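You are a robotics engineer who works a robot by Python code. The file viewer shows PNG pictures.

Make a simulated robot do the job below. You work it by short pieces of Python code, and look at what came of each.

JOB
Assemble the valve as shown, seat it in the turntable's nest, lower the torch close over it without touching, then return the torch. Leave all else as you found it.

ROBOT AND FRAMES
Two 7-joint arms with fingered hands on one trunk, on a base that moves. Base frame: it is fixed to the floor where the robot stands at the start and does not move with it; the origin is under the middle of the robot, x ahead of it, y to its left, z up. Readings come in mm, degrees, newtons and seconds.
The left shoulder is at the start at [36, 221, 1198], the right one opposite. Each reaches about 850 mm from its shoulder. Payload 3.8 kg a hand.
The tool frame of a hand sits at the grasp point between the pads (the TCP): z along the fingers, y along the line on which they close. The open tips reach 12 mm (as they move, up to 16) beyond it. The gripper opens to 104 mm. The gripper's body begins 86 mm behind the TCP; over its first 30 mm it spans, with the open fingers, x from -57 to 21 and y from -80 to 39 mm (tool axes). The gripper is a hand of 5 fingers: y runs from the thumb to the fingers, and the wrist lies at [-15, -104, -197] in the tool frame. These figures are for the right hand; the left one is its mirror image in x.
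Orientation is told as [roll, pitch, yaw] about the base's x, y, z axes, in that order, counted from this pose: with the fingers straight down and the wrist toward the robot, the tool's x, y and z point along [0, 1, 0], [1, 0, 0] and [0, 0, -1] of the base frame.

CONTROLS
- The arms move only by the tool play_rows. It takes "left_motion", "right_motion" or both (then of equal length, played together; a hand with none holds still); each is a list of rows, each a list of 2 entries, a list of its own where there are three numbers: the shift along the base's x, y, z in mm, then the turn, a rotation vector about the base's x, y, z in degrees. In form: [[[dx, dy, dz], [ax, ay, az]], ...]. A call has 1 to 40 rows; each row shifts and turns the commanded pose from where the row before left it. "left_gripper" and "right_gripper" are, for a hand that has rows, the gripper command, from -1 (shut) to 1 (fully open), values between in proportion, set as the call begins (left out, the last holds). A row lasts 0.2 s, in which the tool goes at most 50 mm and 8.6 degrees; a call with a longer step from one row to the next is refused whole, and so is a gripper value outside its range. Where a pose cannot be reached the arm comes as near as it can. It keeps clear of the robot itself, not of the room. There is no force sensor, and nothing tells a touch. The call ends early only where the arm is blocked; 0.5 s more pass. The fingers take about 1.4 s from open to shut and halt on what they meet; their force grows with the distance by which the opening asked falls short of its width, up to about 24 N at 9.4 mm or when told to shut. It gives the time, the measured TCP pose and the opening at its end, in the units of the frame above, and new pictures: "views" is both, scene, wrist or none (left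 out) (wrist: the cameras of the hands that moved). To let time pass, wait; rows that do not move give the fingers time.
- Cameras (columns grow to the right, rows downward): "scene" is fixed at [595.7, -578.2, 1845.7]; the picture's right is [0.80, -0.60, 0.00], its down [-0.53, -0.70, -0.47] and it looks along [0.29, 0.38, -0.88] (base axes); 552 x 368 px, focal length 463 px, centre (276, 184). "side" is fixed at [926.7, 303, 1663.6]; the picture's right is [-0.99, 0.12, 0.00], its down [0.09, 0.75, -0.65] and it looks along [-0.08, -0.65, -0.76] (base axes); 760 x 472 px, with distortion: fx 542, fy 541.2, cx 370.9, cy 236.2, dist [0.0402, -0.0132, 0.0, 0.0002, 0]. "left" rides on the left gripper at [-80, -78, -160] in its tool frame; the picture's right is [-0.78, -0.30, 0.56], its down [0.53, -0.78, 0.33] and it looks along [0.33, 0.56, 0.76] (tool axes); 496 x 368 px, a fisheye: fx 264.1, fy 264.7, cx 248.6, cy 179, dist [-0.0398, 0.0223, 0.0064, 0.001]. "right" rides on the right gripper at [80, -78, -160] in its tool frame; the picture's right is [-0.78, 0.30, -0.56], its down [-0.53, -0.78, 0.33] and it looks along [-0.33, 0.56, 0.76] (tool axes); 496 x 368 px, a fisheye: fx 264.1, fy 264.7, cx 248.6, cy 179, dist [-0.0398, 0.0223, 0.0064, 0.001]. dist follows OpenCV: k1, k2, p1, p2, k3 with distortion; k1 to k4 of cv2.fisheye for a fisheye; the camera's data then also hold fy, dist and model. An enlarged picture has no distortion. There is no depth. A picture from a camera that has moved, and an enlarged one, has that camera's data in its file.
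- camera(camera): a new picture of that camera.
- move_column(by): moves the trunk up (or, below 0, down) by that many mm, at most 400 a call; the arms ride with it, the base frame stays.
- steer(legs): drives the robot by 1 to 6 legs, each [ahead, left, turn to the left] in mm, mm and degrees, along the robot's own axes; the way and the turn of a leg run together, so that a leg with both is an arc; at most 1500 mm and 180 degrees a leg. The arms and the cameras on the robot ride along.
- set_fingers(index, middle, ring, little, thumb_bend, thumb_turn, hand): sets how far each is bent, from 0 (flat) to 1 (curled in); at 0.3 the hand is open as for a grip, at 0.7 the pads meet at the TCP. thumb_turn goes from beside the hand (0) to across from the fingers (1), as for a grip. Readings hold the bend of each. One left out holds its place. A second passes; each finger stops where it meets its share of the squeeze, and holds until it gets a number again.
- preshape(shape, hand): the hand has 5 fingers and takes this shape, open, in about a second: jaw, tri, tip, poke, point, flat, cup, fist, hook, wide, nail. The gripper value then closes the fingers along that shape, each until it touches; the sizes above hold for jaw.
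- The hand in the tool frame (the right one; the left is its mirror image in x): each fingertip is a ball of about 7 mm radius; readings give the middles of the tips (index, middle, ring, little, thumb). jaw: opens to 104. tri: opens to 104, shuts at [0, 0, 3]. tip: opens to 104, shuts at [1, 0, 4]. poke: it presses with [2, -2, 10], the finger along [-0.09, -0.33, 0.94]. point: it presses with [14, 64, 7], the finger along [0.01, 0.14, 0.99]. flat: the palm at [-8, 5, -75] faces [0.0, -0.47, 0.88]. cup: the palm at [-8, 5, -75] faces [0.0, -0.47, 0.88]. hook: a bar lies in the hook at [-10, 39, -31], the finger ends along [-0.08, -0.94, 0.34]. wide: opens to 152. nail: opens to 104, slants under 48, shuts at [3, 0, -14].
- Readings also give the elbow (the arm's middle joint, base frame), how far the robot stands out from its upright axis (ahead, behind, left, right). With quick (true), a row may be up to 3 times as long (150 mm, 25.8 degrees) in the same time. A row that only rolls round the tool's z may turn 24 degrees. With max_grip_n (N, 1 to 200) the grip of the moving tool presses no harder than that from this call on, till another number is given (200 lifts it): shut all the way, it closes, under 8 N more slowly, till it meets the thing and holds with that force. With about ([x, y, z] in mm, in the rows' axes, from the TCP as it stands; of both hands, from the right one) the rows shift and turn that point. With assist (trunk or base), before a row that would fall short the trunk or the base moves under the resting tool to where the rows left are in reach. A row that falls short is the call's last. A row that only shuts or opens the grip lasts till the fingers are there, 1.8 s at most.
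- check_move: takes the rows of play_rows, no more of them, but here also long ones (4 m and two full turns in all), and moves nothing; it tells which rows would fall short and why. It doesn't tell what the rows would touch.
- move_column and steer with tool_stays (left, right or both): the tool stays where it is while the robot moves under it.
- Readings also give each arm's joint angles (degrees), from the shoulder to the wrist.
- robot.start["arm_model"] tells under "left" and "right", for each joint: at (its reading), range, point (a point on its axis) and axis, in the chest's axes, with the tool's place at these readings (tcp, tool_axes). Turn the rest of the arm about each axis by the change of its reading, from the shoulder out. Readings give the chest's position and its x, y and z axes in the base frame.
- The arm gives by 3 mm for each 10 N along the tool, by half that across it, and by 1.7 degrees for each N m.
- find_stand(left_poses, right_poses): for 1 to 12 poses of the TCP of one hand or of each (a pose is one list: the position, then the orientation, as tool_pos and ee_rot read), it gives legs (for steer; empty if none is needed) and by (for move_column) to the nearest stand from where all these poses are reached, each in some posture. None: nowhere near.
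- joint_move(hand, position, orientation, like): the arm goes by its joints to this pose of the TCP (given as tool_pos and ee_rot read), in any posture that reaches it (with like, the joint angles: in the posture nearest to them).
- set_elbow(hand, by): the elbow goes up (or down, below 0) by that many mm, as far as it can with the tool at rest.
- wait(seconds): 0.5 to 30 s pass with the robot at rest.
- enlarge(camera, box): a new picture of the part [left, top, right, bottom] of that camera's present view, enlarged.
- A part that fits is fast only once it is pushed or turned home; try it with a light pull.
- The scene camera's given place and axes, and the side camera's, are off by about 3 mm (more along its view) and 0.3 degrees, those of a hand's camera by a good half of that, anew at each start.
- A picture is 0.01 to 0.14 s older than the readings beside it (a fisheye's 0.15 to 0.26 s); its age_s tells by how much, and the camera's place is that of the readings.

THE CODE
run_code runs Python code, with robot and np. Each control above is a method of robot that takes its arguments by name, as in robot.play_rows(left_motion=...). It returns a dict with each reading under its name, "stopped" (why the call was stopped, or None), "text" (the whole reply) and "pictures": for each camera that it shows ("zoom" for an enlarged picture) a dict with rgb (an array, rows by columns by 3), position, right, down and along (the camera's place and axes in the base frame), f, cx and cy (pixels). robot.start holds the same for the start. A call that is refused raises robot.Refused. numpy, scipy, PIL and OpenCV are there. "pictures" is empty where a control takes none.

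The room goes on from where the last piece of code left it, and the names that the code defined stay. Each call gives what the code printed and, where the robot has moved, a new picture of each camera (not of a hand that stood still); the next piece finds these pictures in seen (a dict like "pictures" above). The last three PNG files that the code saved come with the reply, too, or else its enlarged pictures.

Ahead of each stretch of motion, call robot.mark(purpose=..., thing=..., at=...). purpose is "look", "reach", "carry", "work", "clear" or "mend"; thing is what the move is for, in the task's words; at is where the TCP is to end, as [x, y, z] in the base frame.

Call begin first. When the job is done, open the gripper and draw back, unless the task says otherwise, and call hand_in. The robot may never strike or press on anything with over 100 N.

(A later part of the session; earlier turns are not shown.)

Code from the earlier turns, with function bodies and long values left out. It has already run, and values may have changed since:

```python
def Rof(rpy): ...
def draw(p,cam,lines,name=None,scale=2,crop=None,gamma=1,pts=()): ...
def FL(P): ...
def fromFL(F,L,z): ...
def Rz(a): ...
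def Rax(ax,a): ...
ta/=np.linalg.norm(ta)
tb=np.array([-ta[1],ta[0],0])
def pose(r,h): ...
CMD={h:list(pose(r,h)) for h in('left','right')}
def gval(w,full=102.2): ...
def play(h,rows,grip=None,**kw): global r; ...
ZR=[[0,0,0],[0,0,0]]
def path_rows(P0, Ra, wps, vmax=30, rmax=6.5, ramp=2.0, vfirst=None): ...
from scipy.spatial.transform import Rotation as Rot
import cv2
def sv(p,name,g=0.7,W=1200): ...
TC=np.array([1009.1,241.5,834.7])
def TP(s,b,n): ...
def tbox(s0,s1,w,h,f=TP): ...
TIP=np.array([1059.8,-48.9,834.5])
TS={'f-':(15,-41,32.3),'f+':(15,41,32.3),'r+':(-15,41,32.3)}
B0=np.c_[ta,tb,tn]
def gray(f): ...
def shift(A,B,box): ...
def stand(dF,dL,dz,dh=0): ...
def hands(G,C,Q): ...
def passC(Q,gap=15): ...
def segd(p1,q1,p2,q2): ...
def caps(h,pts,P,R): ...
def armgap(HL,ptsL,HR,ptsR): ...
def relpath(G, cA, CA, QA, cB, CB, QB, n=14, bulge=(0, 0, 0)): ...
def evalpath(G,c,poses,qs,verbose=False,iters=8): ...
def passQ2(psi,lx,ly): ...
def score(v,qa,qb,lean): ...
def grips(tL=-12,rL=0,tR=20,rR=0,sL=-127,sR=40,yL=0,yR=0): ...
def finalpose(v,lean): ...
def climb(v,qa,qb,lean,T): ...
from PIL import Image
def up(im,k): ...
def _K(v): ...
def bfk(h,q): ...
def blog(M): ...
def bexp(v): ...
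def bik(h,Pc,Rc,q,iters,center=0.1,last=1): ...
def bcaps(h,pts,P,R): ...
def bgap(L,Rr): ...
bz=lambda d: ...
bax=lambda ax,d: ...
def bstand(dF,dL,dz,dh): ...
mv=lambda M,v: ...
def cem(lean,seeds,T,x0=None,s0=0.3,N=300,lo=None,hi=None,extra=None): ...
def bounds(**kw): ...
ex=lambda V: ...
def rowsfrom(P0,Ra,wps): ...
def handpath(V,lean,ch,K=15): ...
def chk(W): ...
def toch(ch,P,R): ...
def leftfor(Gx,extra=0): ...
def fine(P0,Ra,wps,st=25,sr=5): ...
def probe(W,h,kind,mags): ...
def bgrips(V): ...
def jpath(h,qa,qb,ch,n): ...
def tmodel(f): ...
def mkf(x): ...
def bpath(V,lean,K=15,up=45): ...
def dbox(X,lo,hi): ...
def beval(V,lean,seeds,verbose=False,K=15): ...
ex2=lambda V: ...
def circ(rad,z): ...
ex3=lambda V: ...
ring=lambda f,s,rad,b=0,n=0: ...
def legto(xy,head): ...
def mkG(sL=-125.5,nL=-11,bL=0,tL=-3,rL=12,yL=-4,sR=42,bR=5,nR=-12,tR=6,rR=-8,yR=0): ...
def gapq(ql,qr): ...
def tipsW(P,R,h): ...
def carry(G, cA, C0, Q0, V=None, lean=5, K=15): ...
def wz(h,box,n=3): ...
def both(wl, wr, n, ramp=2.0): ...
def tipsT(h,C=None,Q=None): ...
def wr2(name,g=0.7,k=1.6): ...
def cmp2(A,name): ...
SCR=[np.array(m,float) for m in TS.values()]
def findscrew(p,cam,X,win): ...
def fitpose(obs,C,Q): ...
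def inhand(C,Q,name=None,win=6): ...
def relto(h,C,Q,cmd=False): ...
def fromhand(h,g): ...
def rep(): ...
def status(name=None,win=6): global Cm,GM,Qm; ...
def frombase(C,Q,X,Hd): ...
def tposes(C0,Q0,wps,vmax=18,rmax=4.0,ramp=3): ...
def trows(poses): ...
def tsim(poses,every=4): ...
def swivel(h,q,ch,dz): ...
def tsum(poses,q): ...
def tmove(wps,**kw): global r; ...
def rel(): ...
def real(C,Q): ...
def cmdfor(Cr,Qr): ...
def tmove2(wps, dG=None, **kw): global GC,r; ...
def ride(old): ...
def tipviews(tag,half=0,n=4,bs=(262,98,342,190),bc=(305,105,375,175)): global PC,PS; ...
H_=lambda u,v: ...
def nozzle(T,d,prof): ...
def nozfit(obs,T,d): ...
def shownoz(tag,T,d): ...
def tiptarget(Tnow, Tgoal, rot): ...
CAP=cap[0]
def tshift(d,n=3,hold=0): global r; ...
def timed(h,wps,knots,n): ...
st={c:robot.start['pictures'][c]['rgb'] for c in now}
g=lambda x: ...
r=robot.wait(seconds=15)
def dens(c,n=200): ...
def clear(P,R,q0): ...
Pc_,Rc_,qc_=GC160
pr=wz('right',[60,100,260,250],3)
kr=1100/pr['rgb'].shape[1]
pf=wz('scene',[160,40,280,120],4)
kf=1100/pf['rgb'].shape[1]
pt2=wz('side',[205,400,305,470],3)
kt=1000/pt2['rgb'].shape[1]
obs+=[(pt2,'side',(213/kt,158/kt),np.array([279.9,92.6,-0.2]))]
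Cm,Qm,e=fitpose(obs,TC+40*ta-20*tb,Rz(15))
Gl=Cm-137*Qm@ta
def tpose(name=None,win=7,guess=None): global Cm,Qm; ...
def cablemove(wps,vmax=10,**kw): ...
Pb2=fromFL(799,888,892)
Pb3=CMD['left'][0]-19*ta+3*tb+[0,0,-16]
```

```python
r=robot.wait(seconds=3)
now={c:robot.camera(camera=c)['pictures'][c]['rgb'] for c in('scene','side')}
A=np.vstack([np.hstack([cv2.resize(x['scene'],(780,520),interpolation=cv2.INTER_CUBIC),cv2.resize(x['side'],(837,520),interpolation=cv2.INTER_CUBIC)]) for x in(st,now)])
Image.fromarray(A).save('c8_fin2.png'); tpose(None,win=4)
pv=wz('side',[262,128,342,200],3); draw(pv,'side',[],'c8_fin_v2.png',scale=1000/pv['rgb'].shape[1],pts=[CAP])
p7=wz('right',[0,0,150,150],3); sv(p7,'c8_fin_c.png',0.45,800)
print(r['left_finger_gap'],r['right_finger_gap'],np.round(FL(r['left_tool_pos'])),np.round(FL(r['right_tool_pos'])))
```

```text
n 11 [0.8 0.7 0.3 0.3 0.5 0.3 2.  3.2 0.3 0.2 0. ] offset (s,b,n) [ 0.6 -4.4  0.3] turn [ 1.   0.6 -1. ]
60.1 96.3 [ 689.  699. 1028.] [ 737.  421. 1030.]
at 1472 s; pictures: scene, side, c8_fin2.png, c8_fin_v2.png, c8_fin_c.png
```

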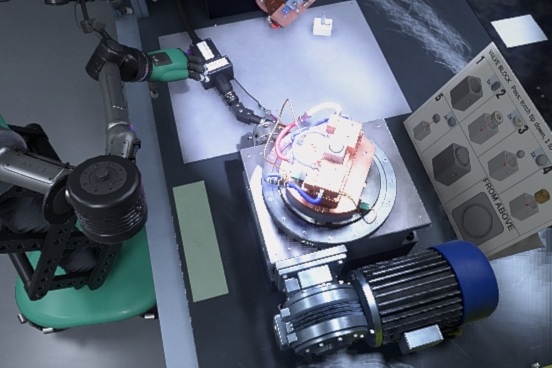

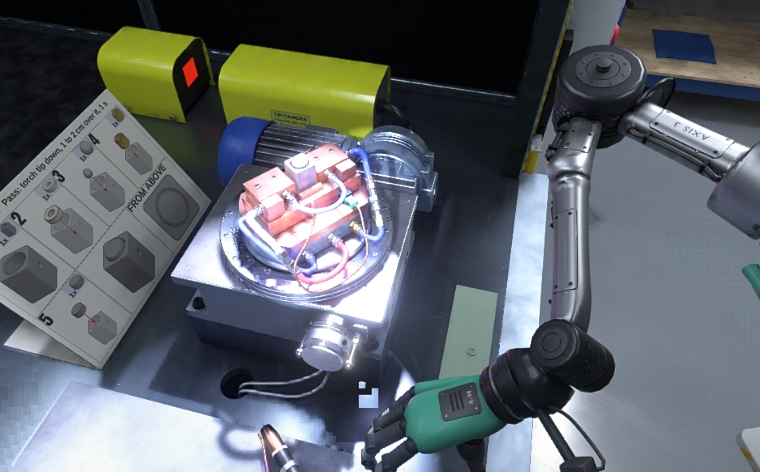

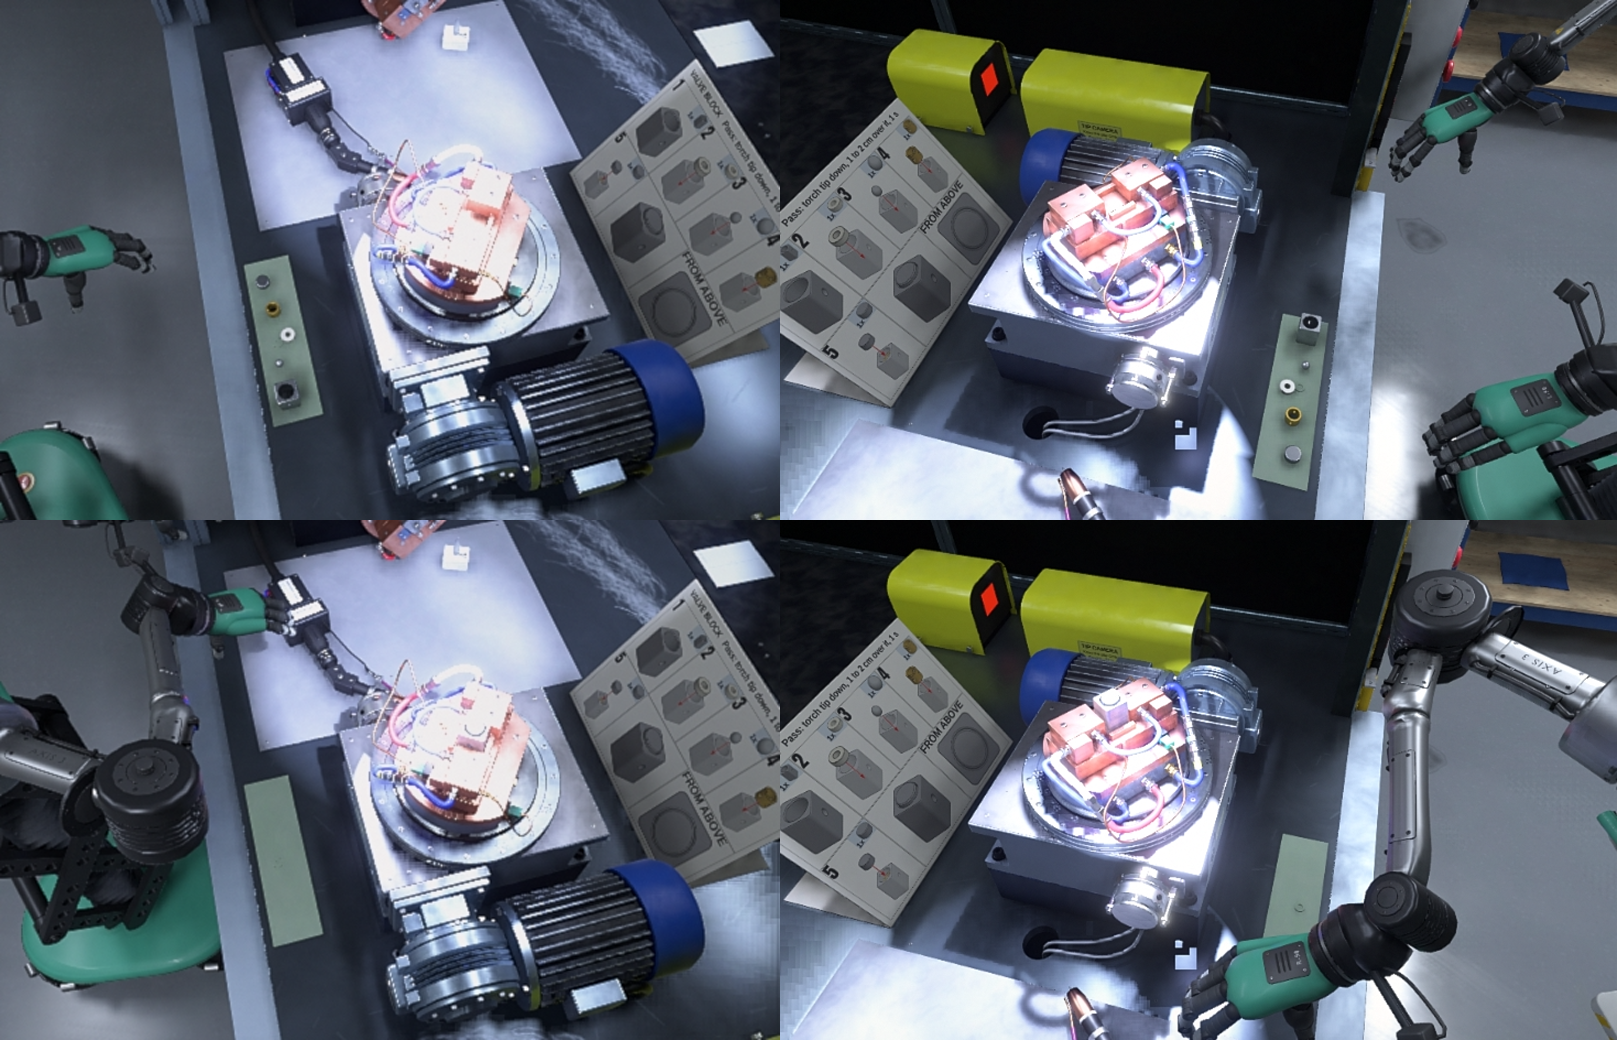

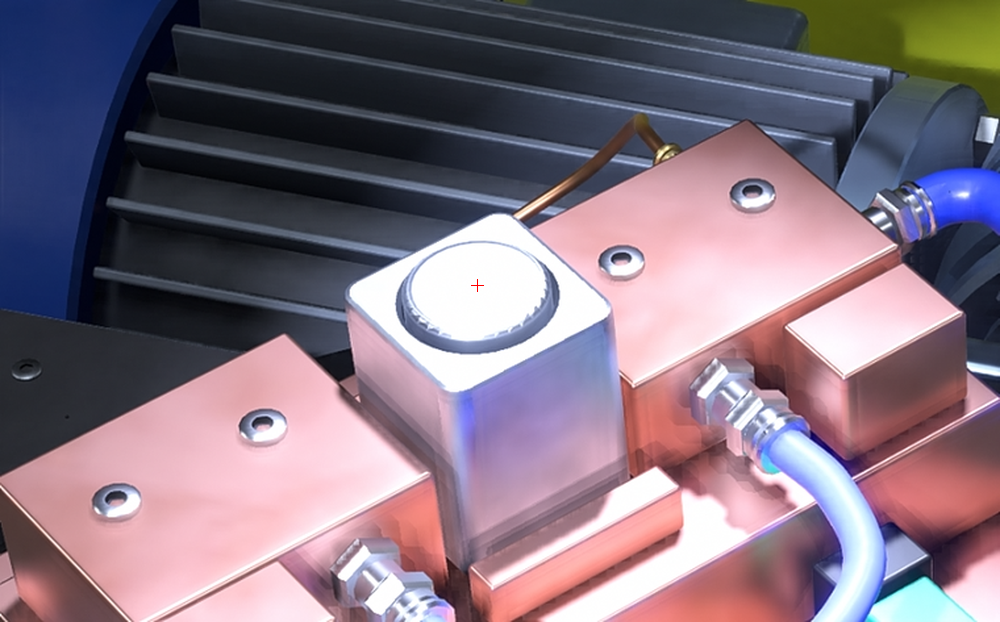

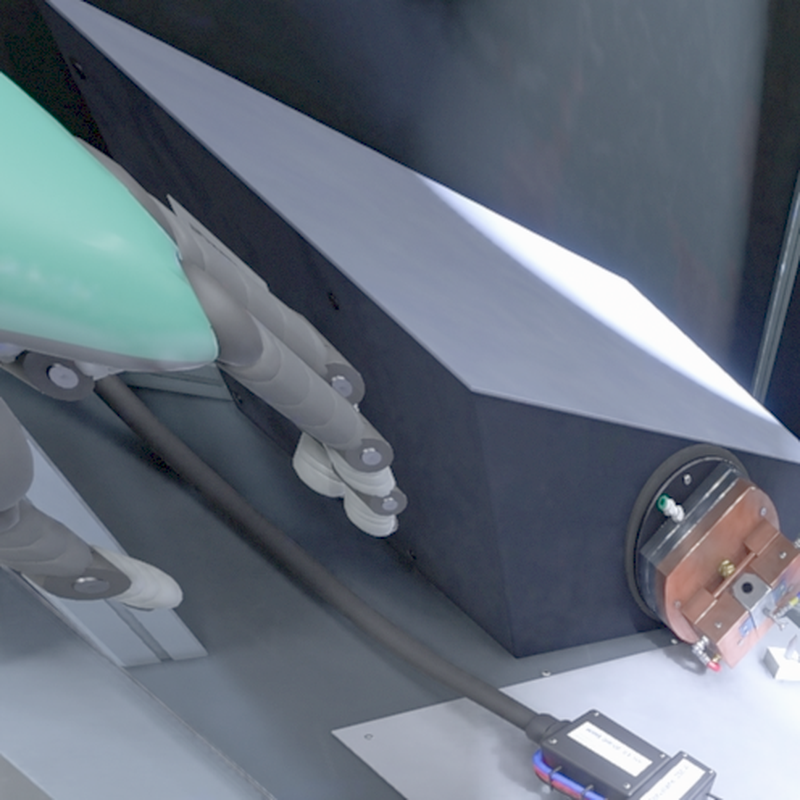

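Request:
hand_in()

```text
Handed in.
```

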